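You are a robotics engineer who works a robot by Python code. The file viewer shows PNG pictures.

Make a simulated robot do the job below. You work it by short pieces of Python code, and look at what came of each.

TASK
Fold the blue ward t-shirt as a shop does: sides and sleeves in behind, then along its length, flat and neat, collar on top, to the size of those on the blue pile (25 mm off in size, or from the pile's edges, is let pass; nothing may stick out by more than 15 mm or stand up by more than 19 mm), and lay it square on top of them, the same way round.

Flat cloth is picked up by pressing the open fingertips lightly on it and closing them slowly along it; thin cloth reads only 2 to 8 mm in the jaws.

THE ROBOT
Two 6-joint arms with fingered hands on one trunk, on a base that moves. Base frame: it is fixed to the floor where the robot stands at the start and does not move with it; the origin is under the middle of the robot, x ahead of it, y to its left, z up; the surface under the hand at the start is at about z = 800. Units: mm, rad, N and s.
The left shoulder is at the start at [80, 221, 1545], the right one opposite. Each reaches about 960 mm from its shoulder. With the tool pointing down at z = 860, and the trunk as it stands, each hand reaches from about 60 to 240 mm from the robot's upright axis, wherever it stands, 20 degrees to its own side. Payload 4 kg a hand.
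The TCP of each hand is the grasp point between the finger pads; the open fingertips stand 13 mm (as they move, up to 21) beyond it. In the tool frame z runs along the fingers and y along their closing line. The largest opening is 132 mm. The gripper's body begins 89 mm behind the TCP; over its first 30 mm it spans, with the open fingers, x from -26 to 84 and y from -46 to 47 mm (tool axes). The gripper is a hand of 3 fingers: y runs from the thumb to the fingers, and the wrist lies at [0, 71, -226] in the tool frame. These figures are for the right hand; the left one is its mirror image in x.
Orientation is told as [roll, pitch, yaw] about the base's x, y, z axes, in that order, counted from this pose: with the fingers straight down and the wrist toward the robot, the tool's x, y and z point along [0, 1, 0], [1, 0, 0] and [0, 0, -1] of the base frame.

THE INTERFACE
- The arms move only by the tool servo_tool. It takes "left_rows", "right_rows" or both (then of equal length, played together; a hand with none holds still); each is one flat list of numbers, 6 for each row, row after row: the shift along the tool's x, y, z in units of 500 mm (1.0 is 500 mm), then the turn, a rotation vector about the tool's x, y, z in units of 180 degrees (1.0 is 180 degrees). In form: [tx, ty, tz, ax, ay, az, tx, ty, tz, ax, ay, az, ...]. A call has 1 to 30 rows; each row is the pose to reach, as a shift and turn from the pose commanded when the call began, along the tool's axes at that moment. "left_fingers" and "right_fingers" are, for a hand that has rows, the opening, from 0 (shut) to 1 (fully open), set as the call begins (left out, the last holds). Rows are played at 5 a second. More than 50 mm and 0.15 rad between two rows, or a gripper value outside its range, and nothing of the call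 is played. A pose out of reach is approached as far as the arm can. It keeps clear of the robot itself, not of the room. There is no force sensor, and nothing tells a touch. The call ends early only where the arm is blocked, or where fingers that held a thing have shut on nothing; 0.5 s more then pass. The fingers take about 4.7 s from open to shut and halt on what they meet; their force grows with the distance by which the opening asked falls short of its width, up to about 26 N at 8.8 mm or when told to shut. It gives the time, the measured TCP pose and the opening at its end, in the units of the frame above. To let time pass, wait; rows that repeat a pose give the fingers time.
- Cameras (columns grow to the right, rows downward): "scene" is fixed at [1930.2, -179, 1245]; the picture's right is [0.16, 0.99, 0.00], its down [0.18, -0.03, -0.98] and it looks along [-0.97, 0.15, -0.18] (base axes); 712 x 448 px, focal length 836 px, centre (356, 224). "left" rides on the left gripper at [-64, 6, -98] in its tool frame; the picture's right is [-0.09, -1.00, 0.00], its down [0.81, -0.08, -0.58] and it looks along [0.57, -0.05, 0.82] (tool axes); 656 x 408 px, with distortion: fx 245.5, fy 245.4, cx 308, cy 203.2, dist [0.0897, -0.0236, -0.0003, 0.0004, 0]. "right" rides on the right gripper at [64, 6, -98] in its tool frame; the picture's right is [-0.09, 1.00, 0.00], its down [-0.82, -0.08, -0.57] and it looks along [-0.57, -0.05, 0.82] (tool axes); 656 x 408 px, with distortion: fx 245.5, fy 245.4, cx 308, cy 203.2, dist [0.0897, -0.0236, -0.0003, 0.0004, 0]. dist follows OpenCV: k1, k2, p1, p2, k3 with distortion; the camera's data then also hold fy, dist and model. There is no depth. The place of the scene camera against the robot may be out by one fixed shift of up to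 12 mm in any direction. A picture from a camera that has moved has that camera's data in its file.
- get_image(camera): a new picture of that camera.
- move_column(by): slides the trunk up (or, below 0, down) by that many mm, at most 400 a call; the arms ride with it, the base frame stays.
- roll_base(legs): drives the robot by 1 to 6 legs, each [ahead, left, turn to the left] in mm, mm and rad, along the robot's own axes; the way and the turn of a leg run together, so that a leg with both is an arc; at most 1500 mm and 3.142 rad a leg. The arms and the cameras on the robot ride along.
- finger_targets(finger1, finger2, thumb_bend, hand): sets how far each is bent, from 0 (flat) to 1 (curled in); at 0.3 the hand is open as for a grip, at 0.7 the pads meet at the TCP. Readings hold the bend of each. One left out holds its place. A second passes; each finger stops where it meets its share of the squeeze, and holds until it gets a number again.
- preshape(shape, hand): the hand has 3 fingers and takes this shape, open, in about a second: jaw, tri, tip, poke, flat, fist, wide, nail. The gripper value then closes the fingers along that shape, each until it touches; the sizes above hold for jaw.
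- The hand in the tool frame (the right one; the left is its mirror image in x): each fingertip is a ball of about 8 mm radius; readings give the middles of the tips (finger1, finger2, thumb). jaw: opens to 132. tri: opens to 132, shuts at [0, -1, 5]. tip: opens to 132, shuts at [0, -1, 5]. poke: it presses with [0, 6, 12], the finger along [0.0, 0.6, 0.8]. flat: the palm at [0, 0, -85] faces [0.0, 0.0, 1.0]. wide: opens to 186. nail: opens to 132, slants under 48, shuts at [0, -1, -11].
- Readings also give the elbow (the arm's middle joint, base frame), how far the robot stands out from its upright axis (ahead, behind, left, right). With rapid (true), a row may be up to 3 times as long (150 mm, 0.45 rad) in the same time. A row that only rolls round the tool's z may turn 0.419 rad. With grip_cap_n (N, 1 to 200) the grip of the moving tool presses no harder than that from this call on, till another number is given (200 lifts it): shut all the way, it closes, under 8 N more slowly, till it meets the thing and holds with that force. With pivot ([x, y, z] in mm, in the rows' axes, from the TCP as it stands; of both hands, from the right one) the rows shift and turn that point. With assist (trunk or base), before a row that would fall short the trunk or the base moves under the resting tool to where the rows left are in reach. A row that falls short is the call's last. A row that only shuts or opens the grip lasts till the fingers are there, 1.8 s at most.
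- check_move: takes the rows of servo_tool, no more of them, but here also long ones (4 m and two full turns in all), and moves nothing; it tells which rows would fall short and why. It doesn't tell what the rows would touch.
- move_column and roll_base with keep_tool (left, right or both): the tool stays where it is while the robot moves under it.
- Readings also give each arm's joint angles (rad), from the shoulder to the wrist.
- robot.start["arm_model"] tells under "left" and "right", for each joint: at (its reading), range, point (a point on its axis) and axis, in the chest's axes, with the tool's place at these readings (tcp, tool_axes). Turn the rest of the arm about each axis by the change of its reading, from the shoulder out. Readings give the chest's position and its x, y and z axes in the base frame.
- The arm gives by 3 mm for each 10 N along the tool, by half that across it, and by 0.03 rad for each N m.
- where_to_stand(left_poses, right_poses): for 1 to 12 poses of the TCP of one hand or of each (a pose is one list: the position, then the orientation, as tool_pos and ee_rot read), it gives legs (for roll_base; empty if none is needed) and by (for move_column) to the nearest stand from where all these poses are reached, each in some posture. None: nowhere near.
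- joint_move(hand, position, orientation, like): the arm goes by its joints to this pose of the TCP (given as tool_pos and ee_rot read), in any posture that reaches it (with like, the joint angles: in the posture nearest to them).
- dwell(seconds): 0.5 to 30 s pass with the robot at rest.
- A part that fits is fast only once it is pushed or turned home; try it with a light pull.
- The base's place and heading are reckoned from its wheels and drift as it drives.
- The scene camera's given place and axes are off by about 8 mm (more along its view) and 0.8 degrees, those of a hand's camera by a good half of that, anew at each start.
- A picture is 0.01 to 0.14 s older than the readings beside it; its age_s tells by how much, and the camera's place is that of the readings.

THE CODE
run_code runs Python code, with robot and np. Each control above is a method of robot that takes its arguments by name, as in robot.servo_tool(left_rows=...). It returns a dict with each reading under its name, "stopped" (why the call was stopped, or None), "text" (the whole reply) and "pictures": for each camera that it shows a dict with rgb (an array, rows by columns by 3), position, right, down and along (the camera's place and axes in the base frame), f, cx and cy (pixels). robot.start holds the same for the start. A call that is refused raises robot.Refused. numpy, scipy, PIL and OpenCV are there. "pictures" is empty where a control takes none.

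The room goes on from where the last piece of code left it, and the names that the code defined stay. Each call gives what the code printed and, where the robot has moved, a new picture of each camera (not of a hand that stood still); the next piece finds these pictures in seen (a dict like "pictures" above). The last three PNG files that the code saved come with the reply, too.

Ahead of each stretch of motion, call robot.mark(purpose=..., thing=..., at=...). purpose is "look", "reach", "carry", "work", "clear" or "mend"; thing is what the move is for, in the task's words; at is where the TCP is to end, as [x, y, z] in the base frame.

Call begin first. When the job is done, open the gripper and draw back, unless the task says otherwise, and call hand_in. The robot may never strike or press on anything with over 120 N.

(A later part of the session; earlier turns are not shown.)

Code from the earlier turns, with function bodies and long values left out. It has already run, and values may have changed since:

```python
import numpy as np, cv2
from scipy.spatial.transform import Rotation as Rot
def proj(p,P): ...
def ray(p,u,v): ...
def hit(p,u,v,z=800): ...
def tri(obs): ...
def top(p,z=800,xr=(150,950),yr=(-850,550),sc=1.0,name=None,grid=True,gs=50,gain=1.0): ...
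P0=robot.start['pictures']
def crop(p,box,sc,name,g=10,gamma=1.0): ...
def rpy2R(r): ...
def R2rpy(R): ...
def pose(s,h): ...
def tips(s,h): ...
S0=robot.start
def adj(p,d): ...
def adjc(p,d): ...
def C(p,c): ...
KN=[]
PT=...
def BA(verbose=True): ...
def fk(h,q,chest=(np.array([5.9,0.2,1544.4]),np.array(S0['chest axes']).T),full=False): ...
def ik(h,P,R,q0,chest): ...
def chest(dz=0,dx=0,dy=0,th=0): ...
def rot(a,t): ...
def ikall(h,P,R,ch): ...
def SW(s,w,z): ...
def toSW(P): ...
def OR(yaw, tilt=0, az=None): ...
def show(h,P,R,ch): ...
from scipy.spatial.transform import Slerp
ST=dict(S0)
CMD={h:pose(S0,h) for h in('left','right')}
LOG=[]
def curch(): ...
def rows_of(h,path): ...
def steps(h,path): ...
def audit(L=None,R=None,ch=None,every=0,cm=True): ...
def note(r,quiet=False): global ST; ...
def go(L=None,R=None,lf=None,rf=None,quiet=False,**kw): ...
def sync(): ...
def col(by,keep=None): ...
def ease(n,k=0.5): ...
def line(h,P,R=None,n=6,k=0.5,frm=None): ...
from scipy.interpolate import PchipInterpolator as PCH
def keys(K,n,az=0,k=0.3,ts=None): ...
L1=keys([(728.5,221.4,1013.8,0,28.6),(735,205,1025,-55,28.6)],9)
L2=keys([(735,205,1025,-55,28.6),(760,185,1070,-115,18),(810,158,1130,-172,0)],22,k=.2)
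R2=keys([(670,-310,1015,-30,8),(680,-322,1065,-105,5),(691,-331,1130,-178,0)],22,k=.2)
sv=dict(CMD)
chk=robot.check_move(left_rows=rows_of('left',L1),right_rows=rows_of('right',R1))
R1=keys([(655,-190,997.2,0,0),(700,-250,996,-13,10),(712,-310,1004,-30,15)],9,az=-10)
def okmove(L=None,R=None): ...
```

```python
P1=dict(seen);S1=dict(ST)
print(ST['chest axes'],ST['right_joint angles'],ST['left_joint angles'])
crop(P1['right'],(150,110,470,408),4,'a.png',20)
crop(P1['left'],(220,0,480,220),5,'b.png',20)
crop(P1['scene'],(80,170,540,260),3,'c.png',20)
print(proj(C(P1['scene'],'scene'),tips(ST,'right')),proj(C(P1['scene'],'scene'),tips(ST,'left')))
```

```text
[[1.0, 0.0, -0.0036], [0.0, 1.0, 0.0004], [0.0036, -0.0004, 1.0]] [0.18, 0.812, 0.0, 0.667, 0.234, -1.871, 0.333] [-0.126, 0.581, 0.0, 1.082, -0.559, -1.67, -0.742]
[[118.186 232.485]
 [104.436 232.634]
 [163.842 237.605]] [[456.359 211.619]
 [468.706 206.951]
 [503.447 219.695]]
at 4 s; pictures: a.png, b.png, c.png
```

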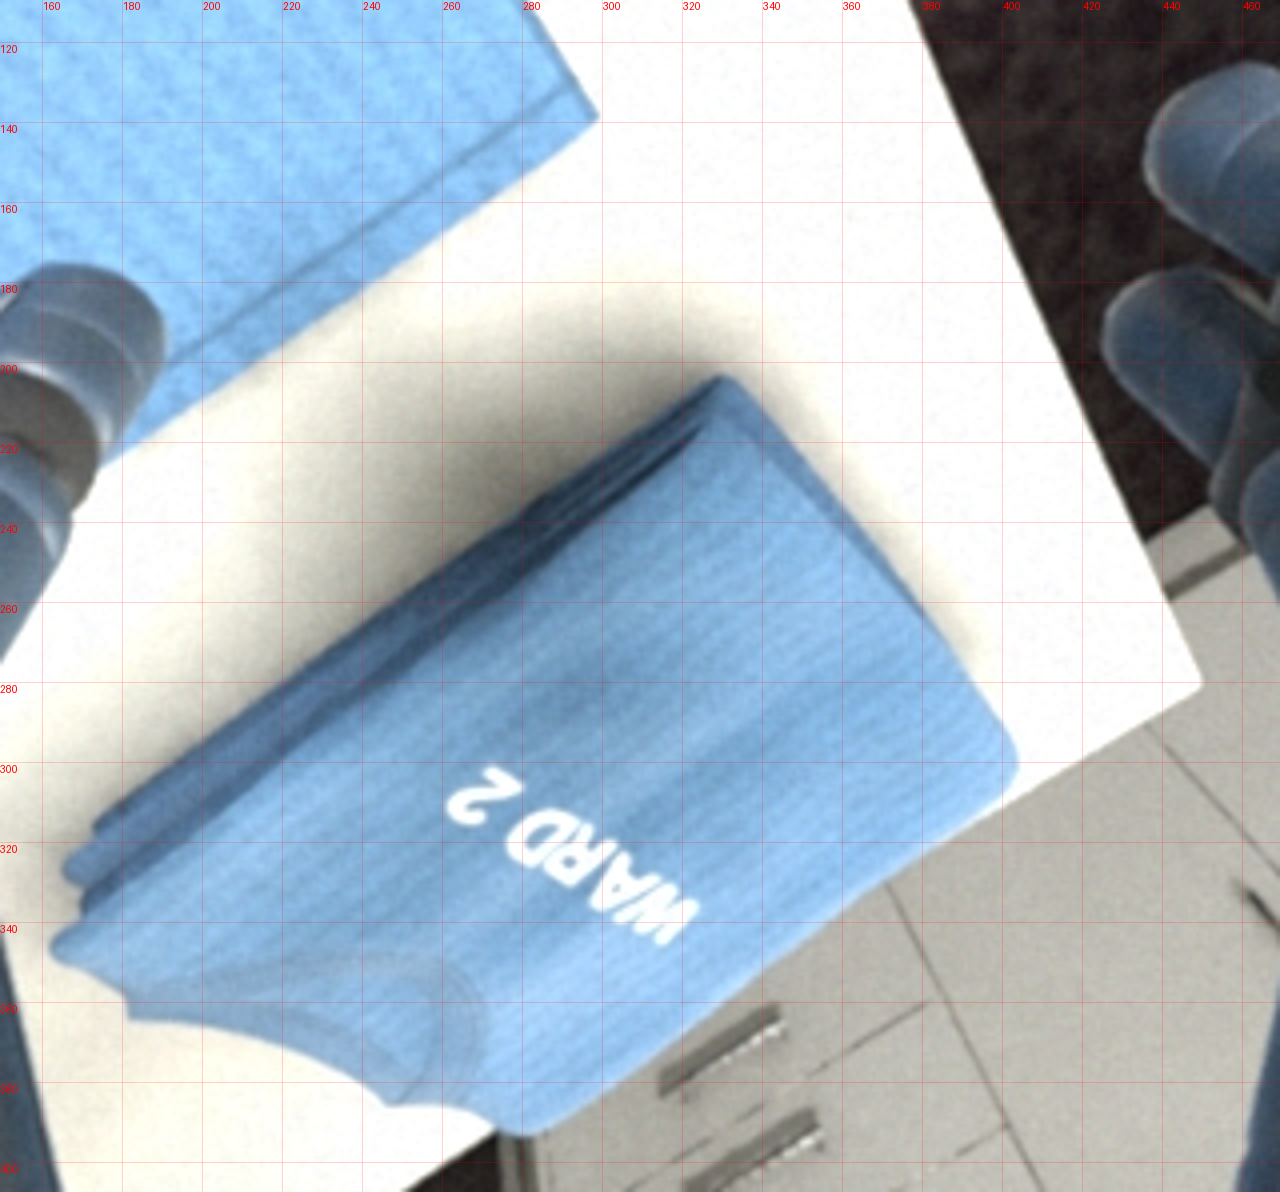

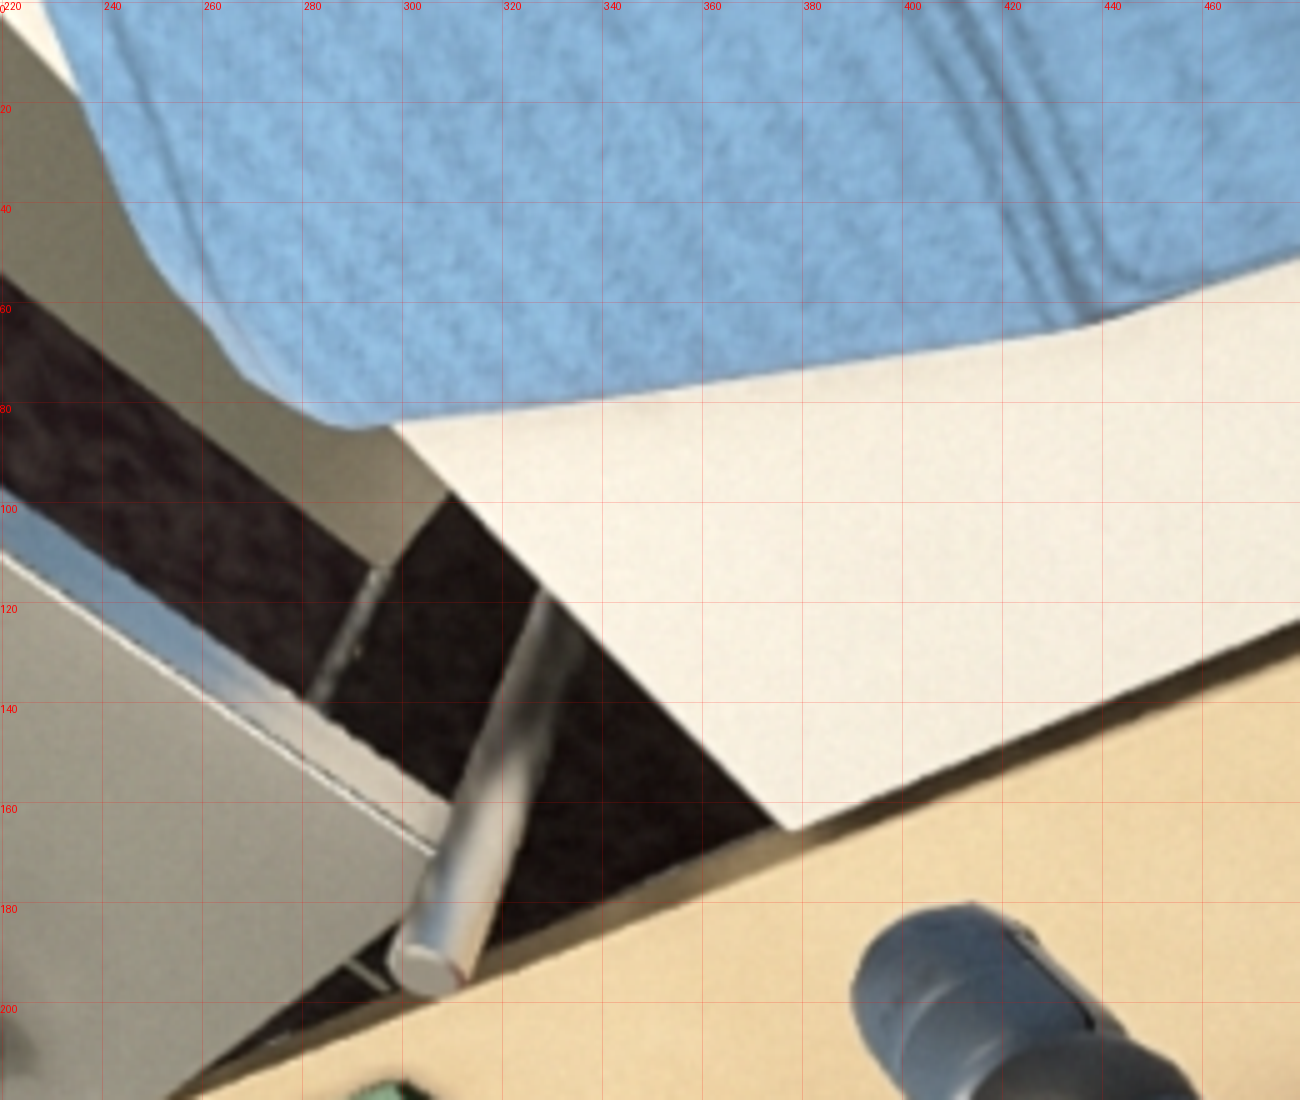

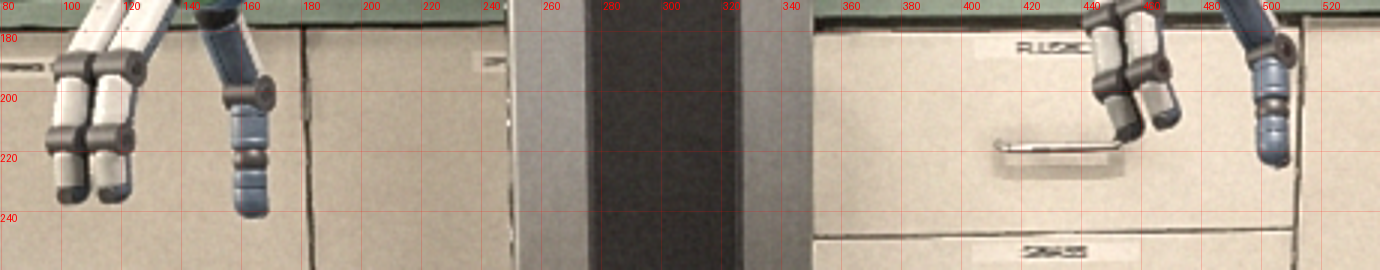

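```python
tr=tips(S1,'right');tl=tips(S1,'left')
for X,uv in[(tr[0],(117.8,232.3)),(tr[1],(103.5,232.4)),(tr[2],(163.5,237.3)),(tl[0],(455.8,211.8)),(tl[1],(468,207.3)),(tl[2],(503.7,220))]: KN.append(('scene',P1['scene'],X,uv,0.7))
PT['hemF'][1].append(('right',P1['right'],(299,139)))
PT['pileN'][1].append(('right',P1['right'],(162,346.5)))
PT['shF'][1].append(('left',P1['left'],(438,64)))
PT['tabFL']=(0,[('left',P0['left'],(282.5,183.5)),('left',P1['left'],(377.5,166))])
PT['tabFR']=(0,[('right',P0['right'],(388,353.5)),('right',P1['right'],(450.5,280.5))])
PT['post']=(None,[('scene',P0['scene'],(579.5,325)),('left',P0['left'],(212,146)),('left',P1['left'],(304.5,194))])
PT['pcol1']=(None,[('right',P0['right'],(156.5,304)),('right',P1['right'],(182,364))])
PT['pcol2']=(None,[('right',P0['right'],(190,342.5)),('right',P1['right'],(246.5,386))])
PT['p2']=(None,[('right',P0['right'],(261.5,301.5)),('right',P1['right'],(272.5,302)),('scene',P0['scene'],(27,313.5))])
x=BA()
top(C(P1['right'],'right'),z=830,xr=(300,800),yr=(-850,-350),sc=2,name='a.png')
sync()
L2=keys([(*CMD['left'][0],-55,28.6),(760,185,1070,-115,18),(812,157,1130,-172,0)],21,k=.2)
R2=keys([(*CMD['right'][0],-30,15),(695,-322,1060,-105,8),(691,-331,1130,-176,0)],21,k=.2,az=-10)
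audit(L2,R2,cm=False)
if okmove(L2,R2): r=go(L2,R2,lf=42,rf=42)
P2={c:robot.get_image(camera=c)['pictures'][c] for c in('scene','left','right')};S2=dict(ST)
```

```text
cost 9.838352138698289 table 801.6742159038894
scene [ -4.7   4.3 -13.4] [-0.27  0.22  0.06]
left [2.2 0.9 0.8] [-0.02  0.09  0.09]
right [1.5 1.5 1.5] [-0.17 -0.03 -0.07]
hemN [ 219.7 -321.2  803.3] [[0.3, -0.2], [0.1, 0.2]]
hemF [ 723.8 -355.   803.3] [[0.3, -0.4], [0.0, -0.7], [0.5, 0.5]]
colN [451.1 367.8 804.5] [[0.1, -0.2], [0.0, -0.1]]
shF [730.8 288.7 804.6] [[-0.4, 0.9], [0.5, 0.4], [-0.2, 0.3]]
pileN [ 379.2 -460.   833. ] [[-0.0, -0.1], [-0.1, 0.0], [0.0, -0.1]]
tabFL [873.7 370.7 801.7] [[0.1, -0.2], [0.1, 0.2]]
tabFR [ 793.9 -796.1  801.8] [[0.0, -0.3], [0.1, 0.2]]
post [915.1 287.3 898.9] [[0.2, -0.2], [-0.5, 0.1], [0.3, -0.8]]
pcol1 [ 344.  -524.   819.5] [[0.2, -0.3], [-0.0, 0.3]]
pcol2 [ 355.9 -664.6  822.1] [[-0.3, 0.3], [0.1, -0.4]]
p2 [ 543.7 -511.   842.2] [[-0.5, 1.6], [-0.2, -1.1], [0.0, 0.3]]
left 21 step 8.5 0.110 min margin 0.15 at 20 max dq 0.12
right 21 step 7.0 0.134 min margin 0.12 at 20 max dq 0.13
t 8.5 stopped None chest [5.8, -0.7, 1544.4] base [1.1, 0.1, -0.001]
  left [ 812.5  156.9 1130.3] err [ 0.5 -0.1  0.3] [-0.001 -0.004 -0.002] w 42.5 tips [[29.1, 5.0], [29.2, 4.0], [-30.0, 4.2]] low [1117.2 1118.2 1118.2]
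  right [ 690.6 -331.3 1130.1] err [-0.4 -0.3  0.1] [ 0.002 -0.002 -0.003] w 41.9 tips [[28.7, 5.1], [29.0, 4.3], [-30.2, 4.6]] low [1116.9 1117.8 1117.6]
at 9 s; pictures: scene, right, left, a.png
```

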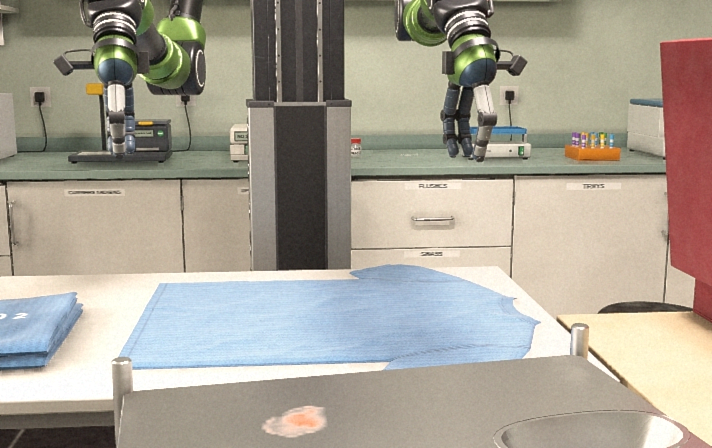

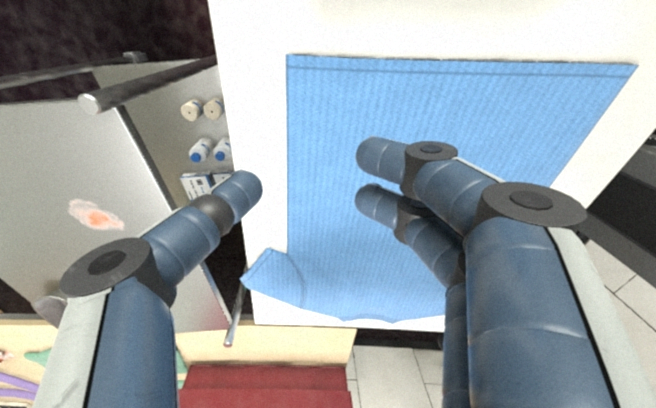

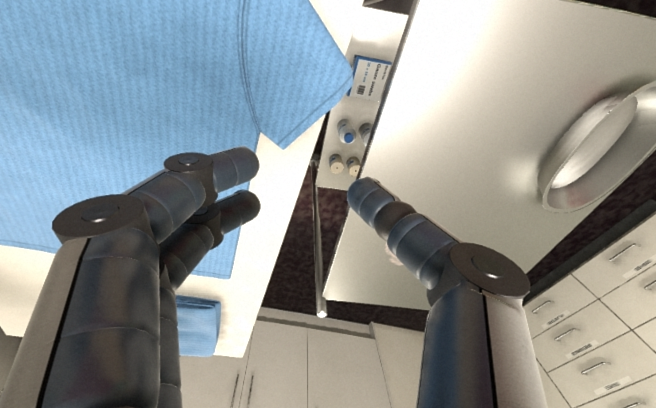

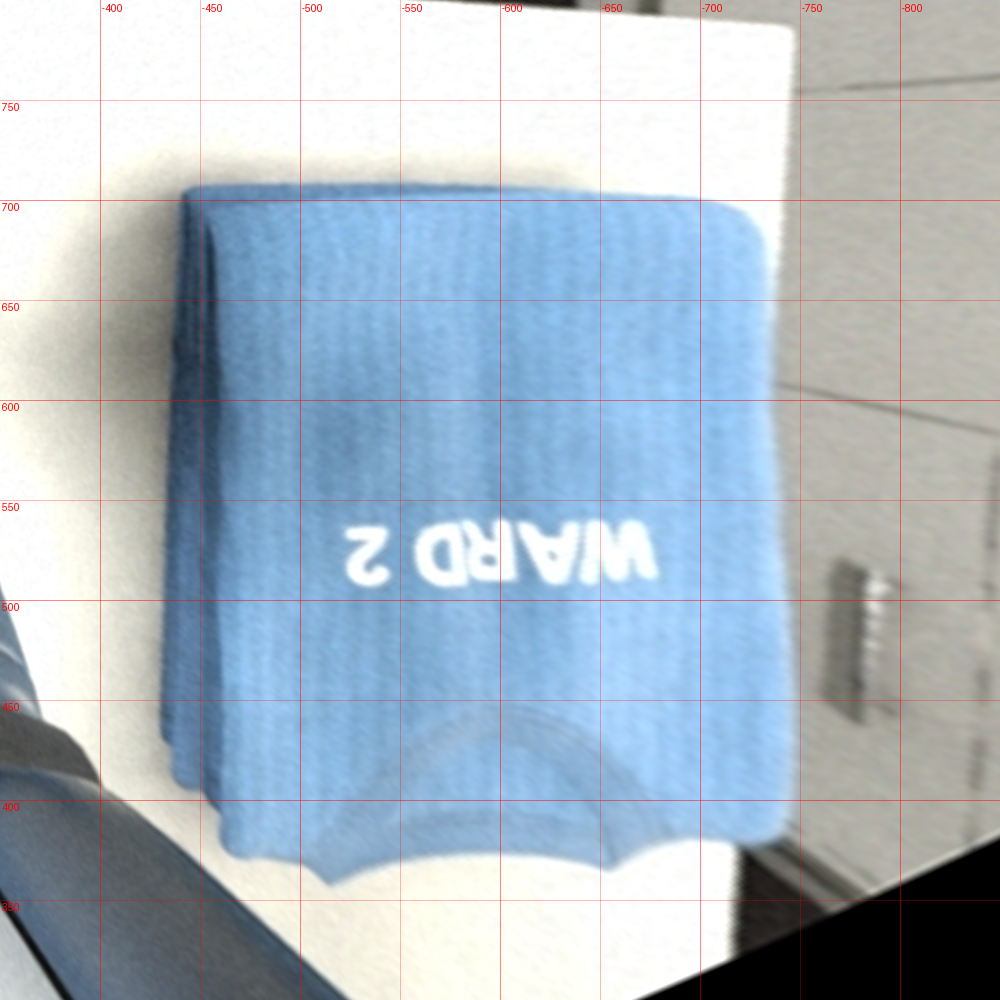

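```python
top(C(P2['right'],'right'),z=803,xr=(100,950),yr=(-500,450),sc=1.2,name='a.png')
top(C(P2['left'],'left'),z=803,xr=(600,950),yr=(-50,300),sc=3,name='b.png',gs=25)
crop(P2['right'],(220,220,460,350),5,'c.png',10)
```

```text
at 9 s; pictures: a.png, b.png, c.png
```

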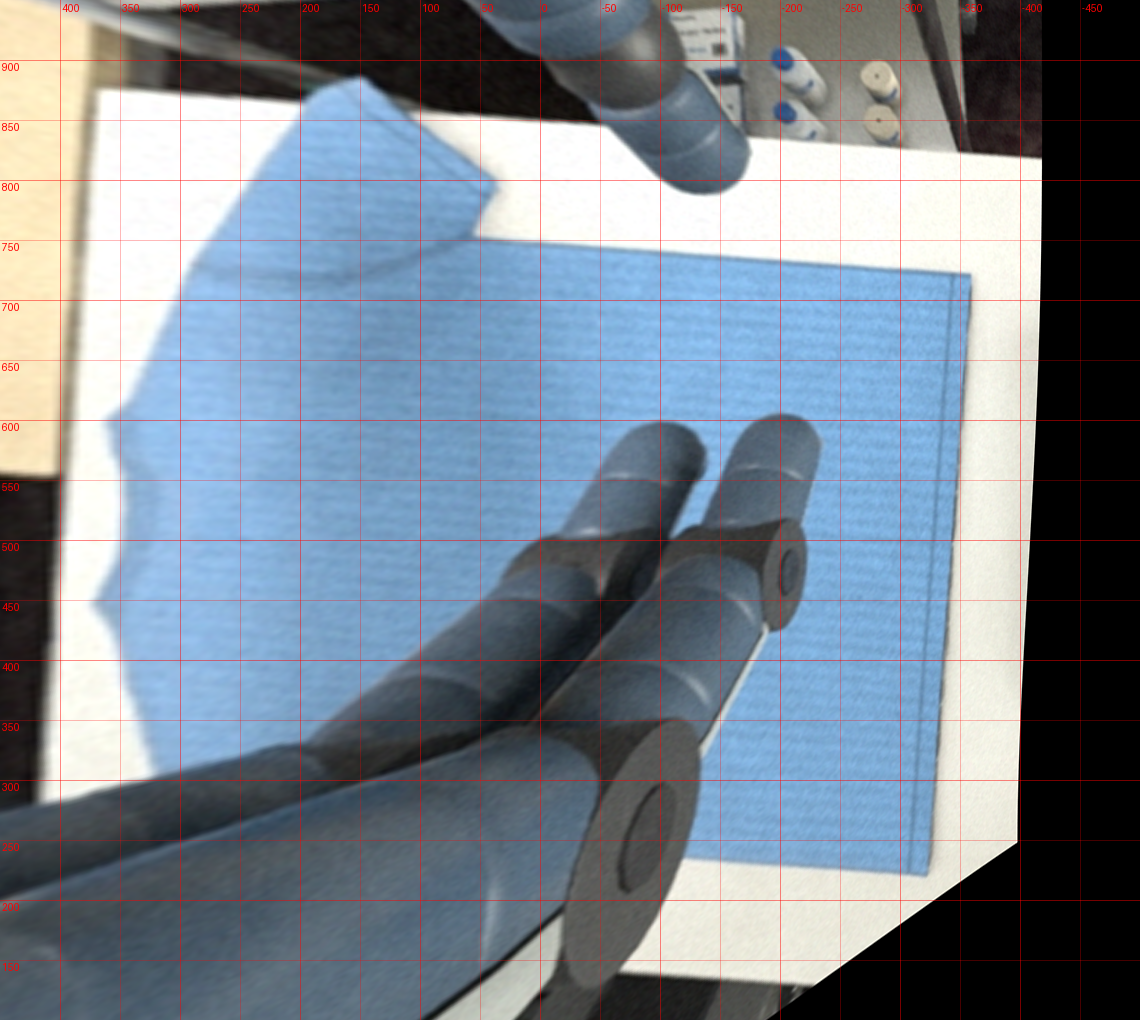

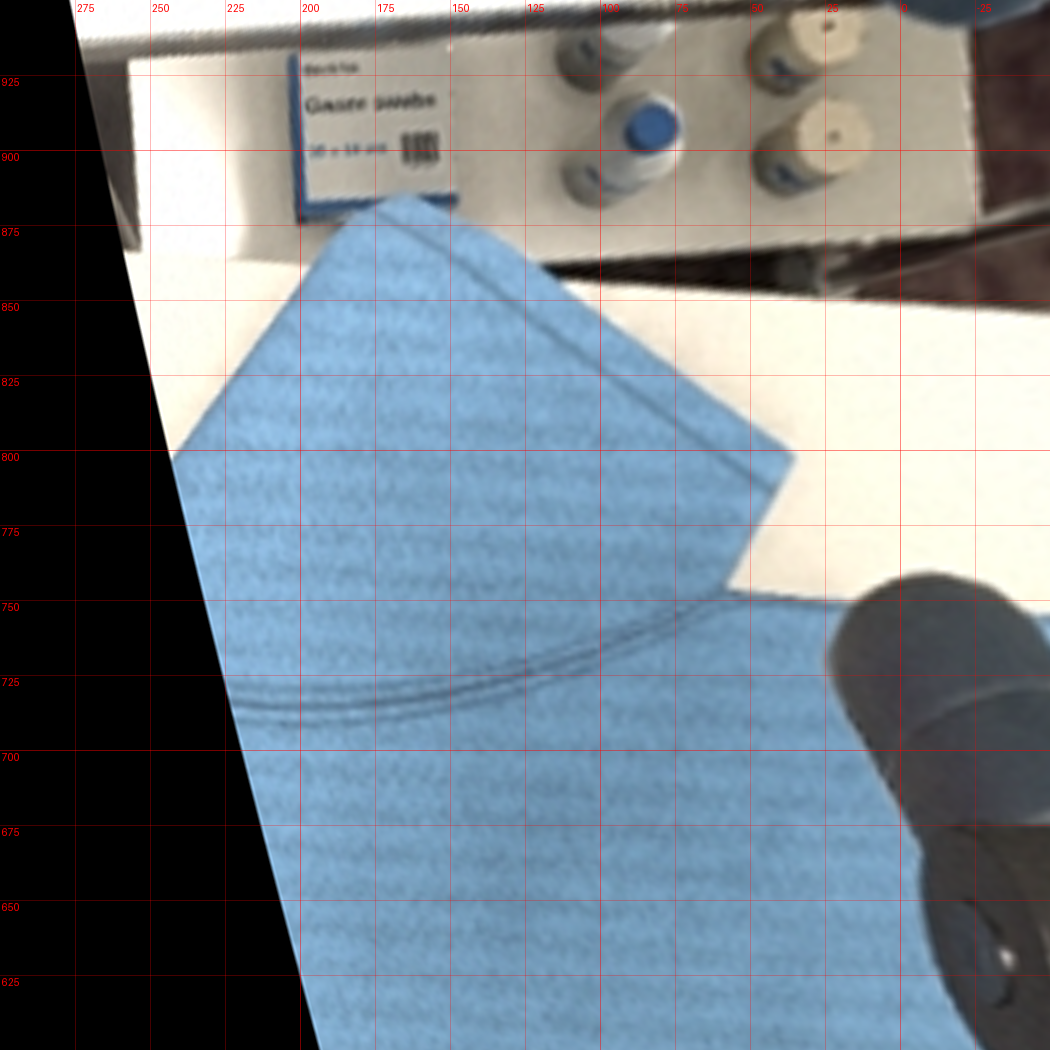

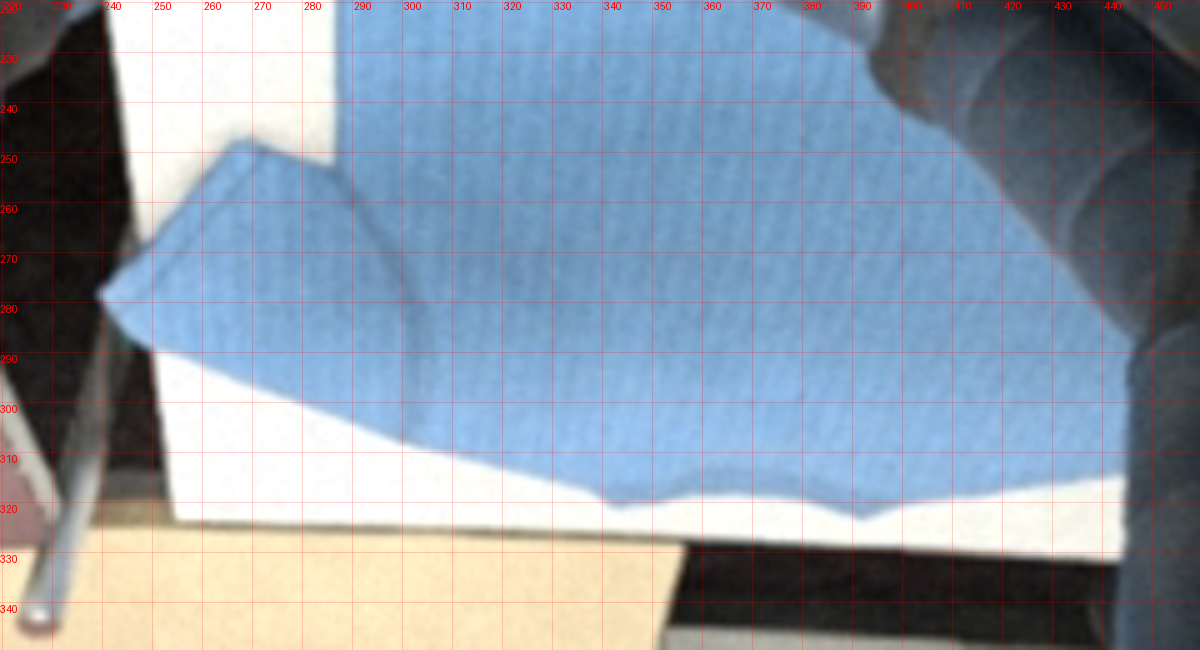

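```python
O=np.array([471.5,-339.5]);TH=np.radians(-4.3)
ES=np.array([-np.sin(TH),np.cos(TH)]);EW=np.array([np.cos(TH),np.sin(TH)])
for n,p in dict(hemF=(722.5,-357),hemN=(220.5,-322),colF=(603,360),colN=(448,369),cuff=(798,35),pit=(753,58),tip=(890,168),sh=(731,289),pitN=(249,93),shN=(298,313)).items(): print(n,toSW(p))
r=col(-255)
L=line('left',(819,148,819),OR(-172),6);R=line('right',SW(25,213,819),OR(-176),6)
if okmove(L,R): r=go(L,R)
```

```text
hemF [  1.369 251.606]
hemN [  -1.369 -251.606]
colF [707.391  78.682]
colN [704.744 -76.556]
cuff [397.926 297.501]
pit [417.488 250.904]
tip [537.45 379.27]
sh [646.188 211.645]
pitN [ 414.6   -254.302]
shN [ 637.654 -221.935]
t 12.1 stopped None chest [5.2, -0.7, 1289.5] base [1.1, 0.1, -0.001]
  left [812.4 156.3 876.7] err [0. 0. 0.] [0. 0. 0.] w 42.5 tips [[29.1, 5.0], [29.2, 4.0], [-30.0, 4.2]] low [863.6 864.6 864.6]
  right [ 690.1 -330.9  876. ] err [0. 0. 0.] [0. 0. 0.] w 41.9 tips [[28.7, 5.1], [29.0, 4.3], [-30.2, 4.6]] low [862.8 863.7 863.5]
t 14.7 stopped None chest [4.8, -0.7, 1289.7] base [1.1, 0.1, -0.001]
  left [818.7 149.  817.9] err [-0.3  1.  -1.1] [ 0.    -0.002 -0.002] w 42.5 tips [[29.1, 5.0], [29.2, 4.0], [-30.0, 4.2]] low [804.8 805.8 805.8]
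  right [ 686.7 -331.7  817.4] err [ 0.9 -1.2 -1.6] [-0.007  0.002  0.006] w 41.9 tips [[28.7, 5.1], [29.0, 4.3], [-30.2, 4.6]] low [804.5 805.1 804.7]
at 15 s; pictures: scene, right, left
```

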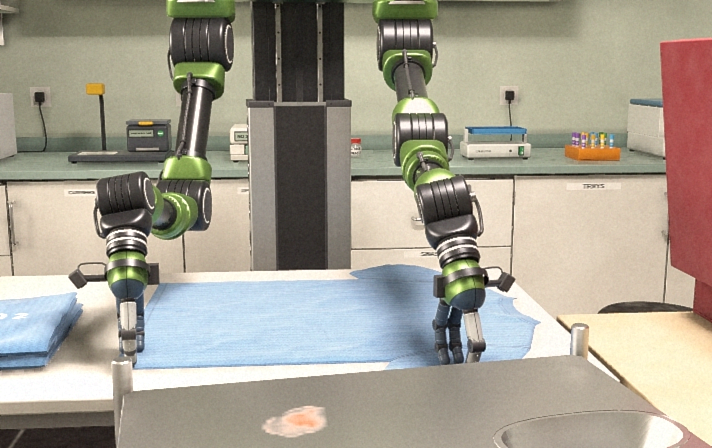

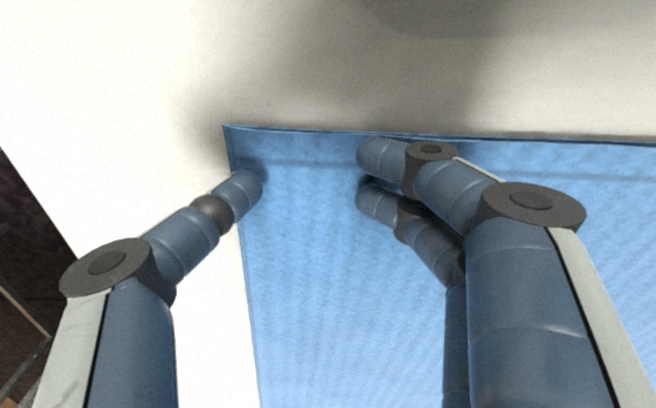

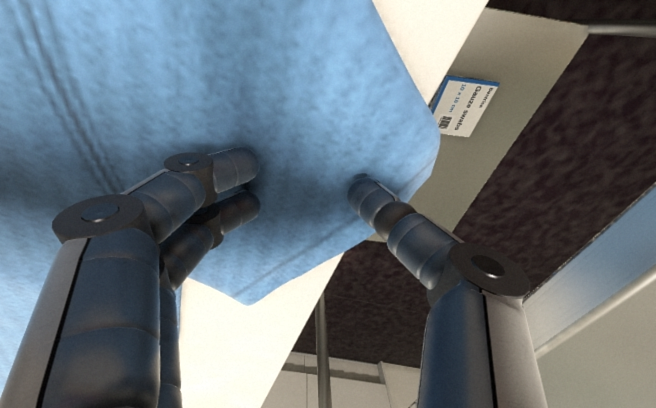

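```python
P3=dict(seen);S3=dict(ST)
crop(P3['right'],(190,100,470,260),5,'a.png',10)
crop(P3['left'],(160,120,460,320),4,'b.png',10)
crop(P2['right'],(270,30,656,100),3,'c.png',10)
print(proj(C(P3['right'],'right'),[[723,-356,z] for z in(799,801,803,805,807)]))
print(proj(C(P3['left'],'left'),[[798,35,z] for z in(799,801,803,805,807)]))
print(proj(C(P2['left'],'left'),[[798,35,803],[753,58,803]]))
```

```text
[[225.932 127.477]
 [224.774 128.876]
 [223.583 130.314]
 [222.356 131.794]
 [221.092 133.318]]
[[244.985 296.379]
 [244.417 298.734]
 [243.838 301.134]
 [243.247 303.58 ]
 [242.644 306.073]]
[[282.852 149.412]
 [259.446 131.456]]
at 15 s; pictures: a.png, b.png, c.png
```

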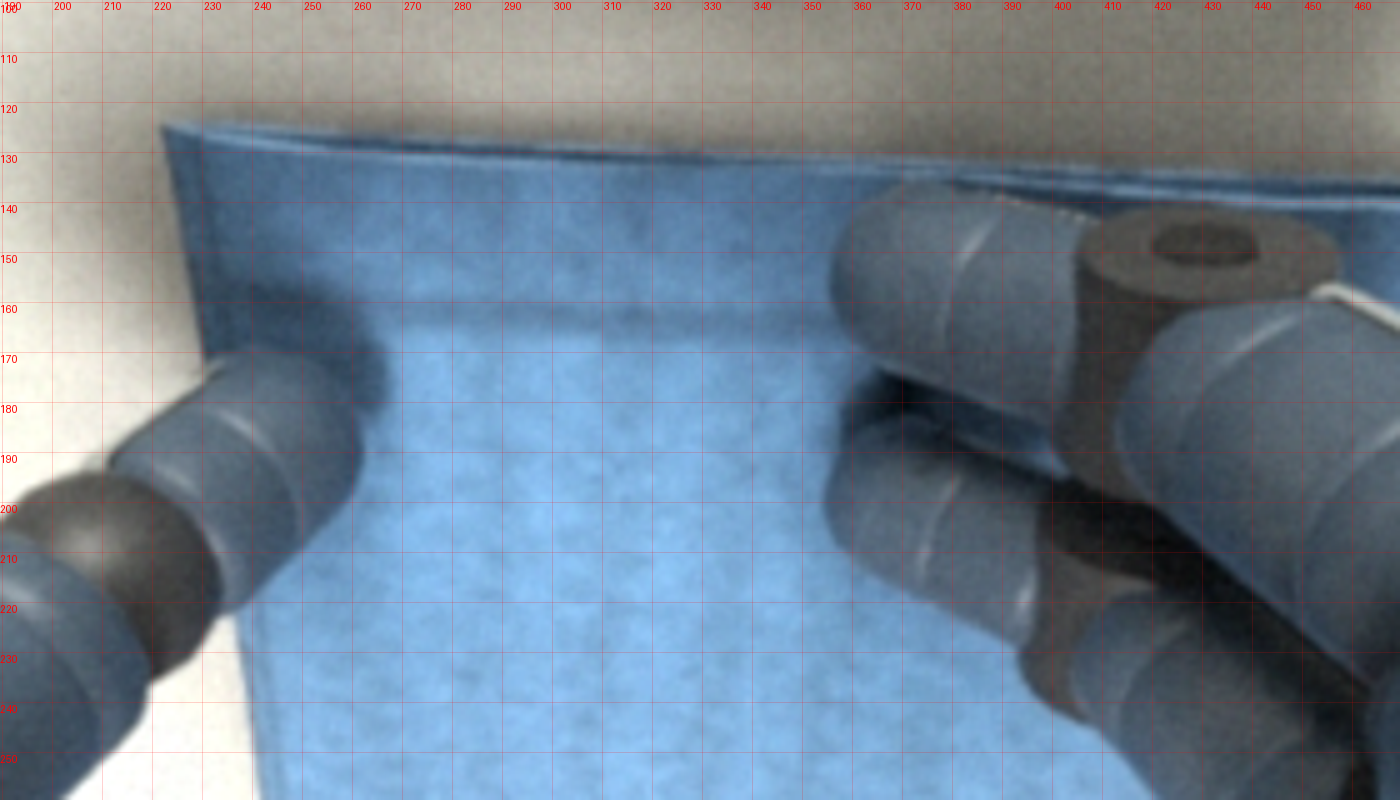

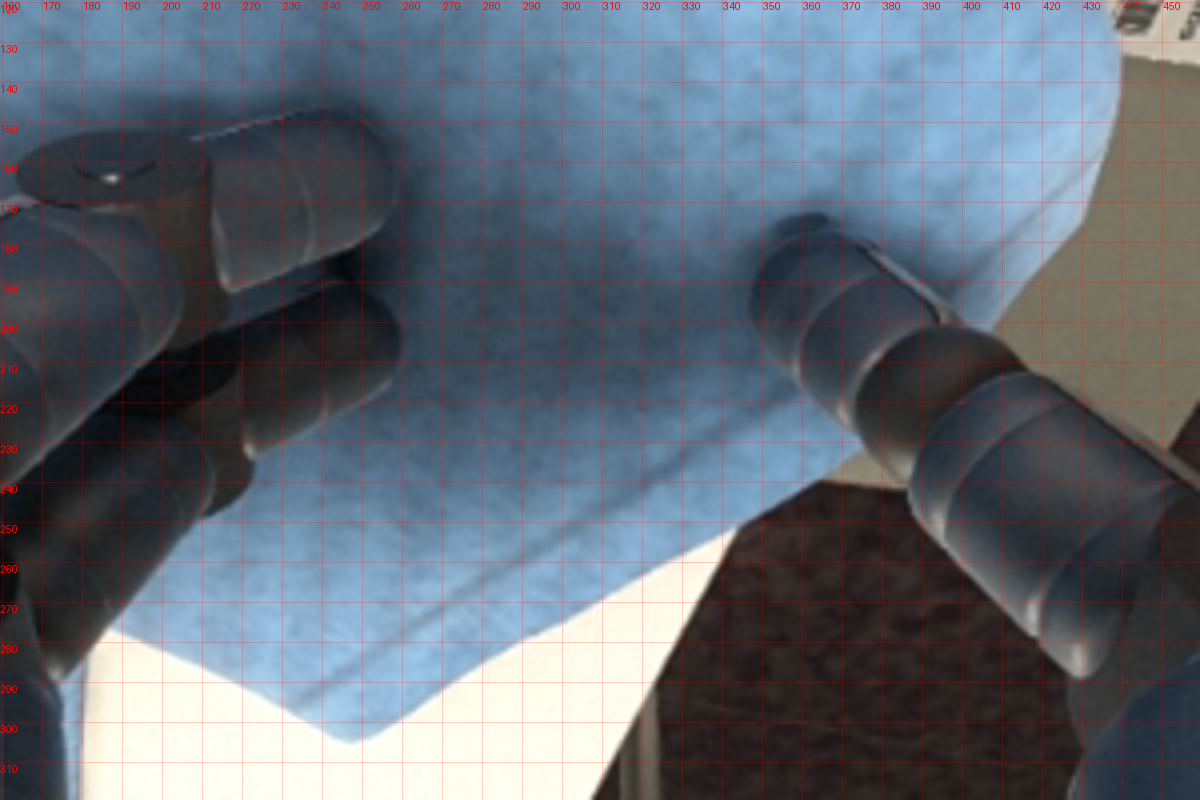

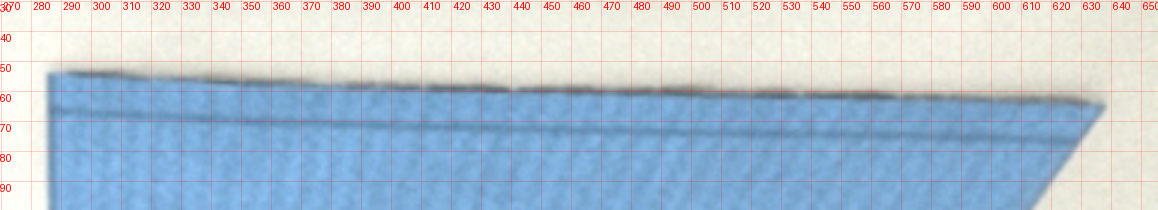

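```python
def dz(h,d,n=3): return line(h,CMD[h][0]+[0,0,d],None,n)
robot.mark(purpose='work',thing='far side of the blue t-shirt: pinch hem corner and sleeve',at=[686,-331,813])
r=go(dz('left',-4.5),dz('right',-4.5))
print(ST['left_bend'],ST['right_bend'])
```

```text
t 16.0 stopped None chest [3.0, -0.4, 1289.9] base [1.1, 0.1, -0.001]
  left [818.3 148.4 816.2] err [-0.7  0.4  1.7] [ 0.001 -0.004 -0.002] w 41.2 tips [[29.1, 5.0], [29.2, 4.0], [-30.0, 4.2]] low [803.1 804.1 804.1]
  right [ 686.5 -331.2  815.9] err [ 0.7 -0.7  1.4] [-0.007  0.002  0.006] w 42.6 tips [[28.7, 5.1], [29.0, 4.3], [-30.0, 4.4]] low [803.  803.6 803.4]
[0.57, 0.57, 0.57] [0.57, 0.57, 0.57]
at 16 s; pictures: scene
```

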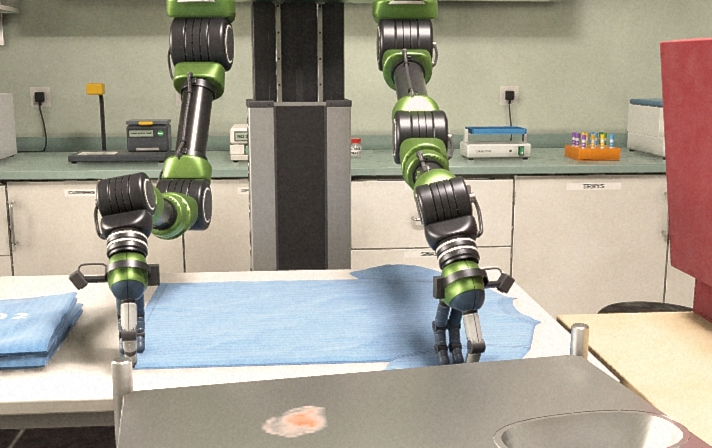

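```python
def closepath(h,shift,n=8,hold=2,up=0.5):
    p,R=CMD[h];d=R[:,1].copy();d[2]=0
    return [(p+d*shift*min(1,(i+1)/n)+[0,0,up*min(1,(i+1)/n)],R) for i in range(n+hold)]
r=go(closepath('left',19),closepath('right',19),lf=0,rf=0)
print(ST['left_bend'],ST['right_bend'])
```

```text
t 18.5 stopped None chest [3.0, -0.3, 1289.8] base [1.1, 0.1, -0.001]
  left [798.9 145.6 816.7] err [-1.3  0.2  1.7] [ 0.001 -0.005 -0.004] w 0.0 tips [[5.0, 6.0], [5.1, 5.5], [-7.0, 4.6]] low [802.7 803.2 804.1]
  right [ 667.5 -332.7  816.7] err [ 0.7 -0.8  1.7] [-0.007  0.001  0.004] w 0.0 tips [[3.9, 6.1], [4.1, 6.9], [-14.1, 4.9]] low [802.7 801.7 803.8]
[0.71, 0.71, 0.7] [0.71, 0.71, 0.68]
at 19 s; pictures: scene, right, left
```

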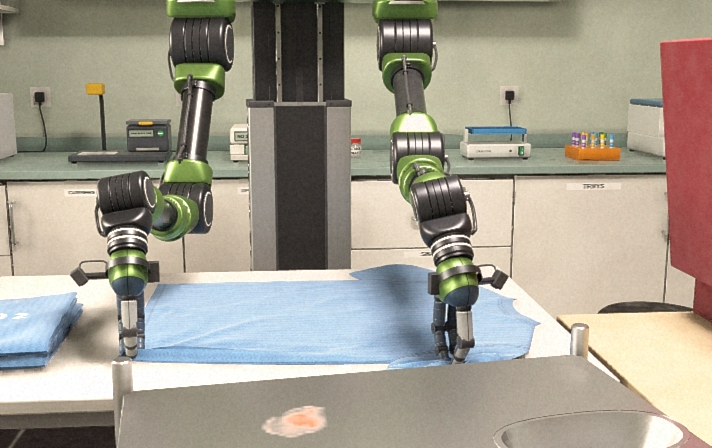

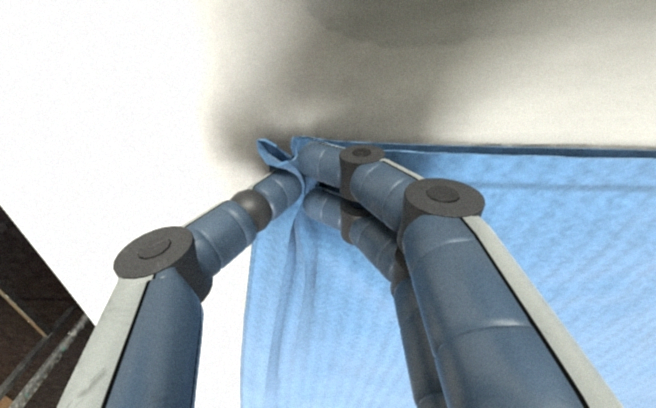

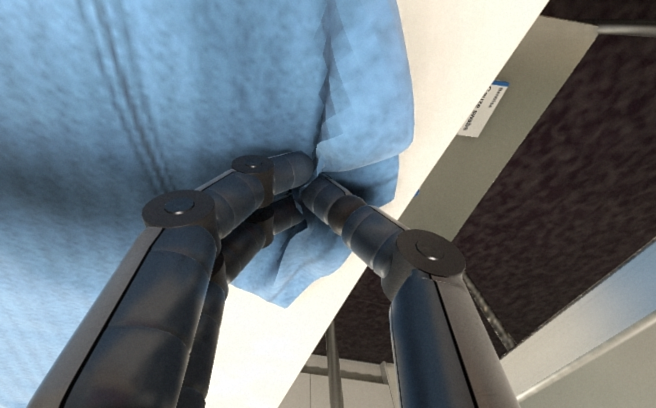

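```python
P4=dict(seen)
crop(P4['right'],(220,110,400,250),7,'a.png',0,gamma=0.8)
crop(P4['left'],(220,110,440,320),5,'b.png',0,gamma=0.7)
crop(P4['scene'],(100,250,560,390),3,'c.png',0)
print(r['text'])
```

```text
time: 18.5
left_tool_pos: [798.9, 145.6, 816.7]
left_ee_rot: [0.0, 0.005, -3.006]
left_gripper_width: 0.0
left_shape: jaw
left_bend: [0.71, 0.71, 0.7]
left_fingertips: [[-12.2, 5.0, 6.0], [12.1, 5.1, 5.5], [-0.3, -7.0, 4.6]]
left_joint angles: [-0.131, 0.855, 0.0, 0.742, -0.216, -0.922, -2.803]
left_elbow: [385.0, 181.0, 1073.0]
right_tool_pos: [667.5, -332.7, 816.7]
right_ee_rot: [0.007, -0.002, -3.068]
right_gripper_width: 0.0
right_shape: jaw
right_bend: [0.71, 0.71, 0.68]
right_fingertips: [[12.2, 3.9, 6.1], [-12.1, 4.1, 6.9], [0.1, -14.1, 4.9]]
right_joint angles: [0.22, 0.435, 0.0, 1.477, 0.194, -1.237, 2.845]
right_elbow: [268.0, -263.0, 966.0]
left joints allow a turn about the tool's z of: [0.0, -0.524]
right joints allow a turn about the tool's z of: [0.0, -1.745]
trunk travel left (down, up): [-542.0, 298.0]
robot x, y, heading: [1.1, 0.1, -0.001]
stands out: [850.0, 290.0, 300.0, 420.0]
chest position: [3.0, -0.3, 1289.8]
chest axes: [[1.0, -0.0001, -0.0023], [0.0001, 1.0, 0.0002], [0.0023, -0.0002, 1.0]]
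at 19 s; pictures: a.png, b.png, c.png
```

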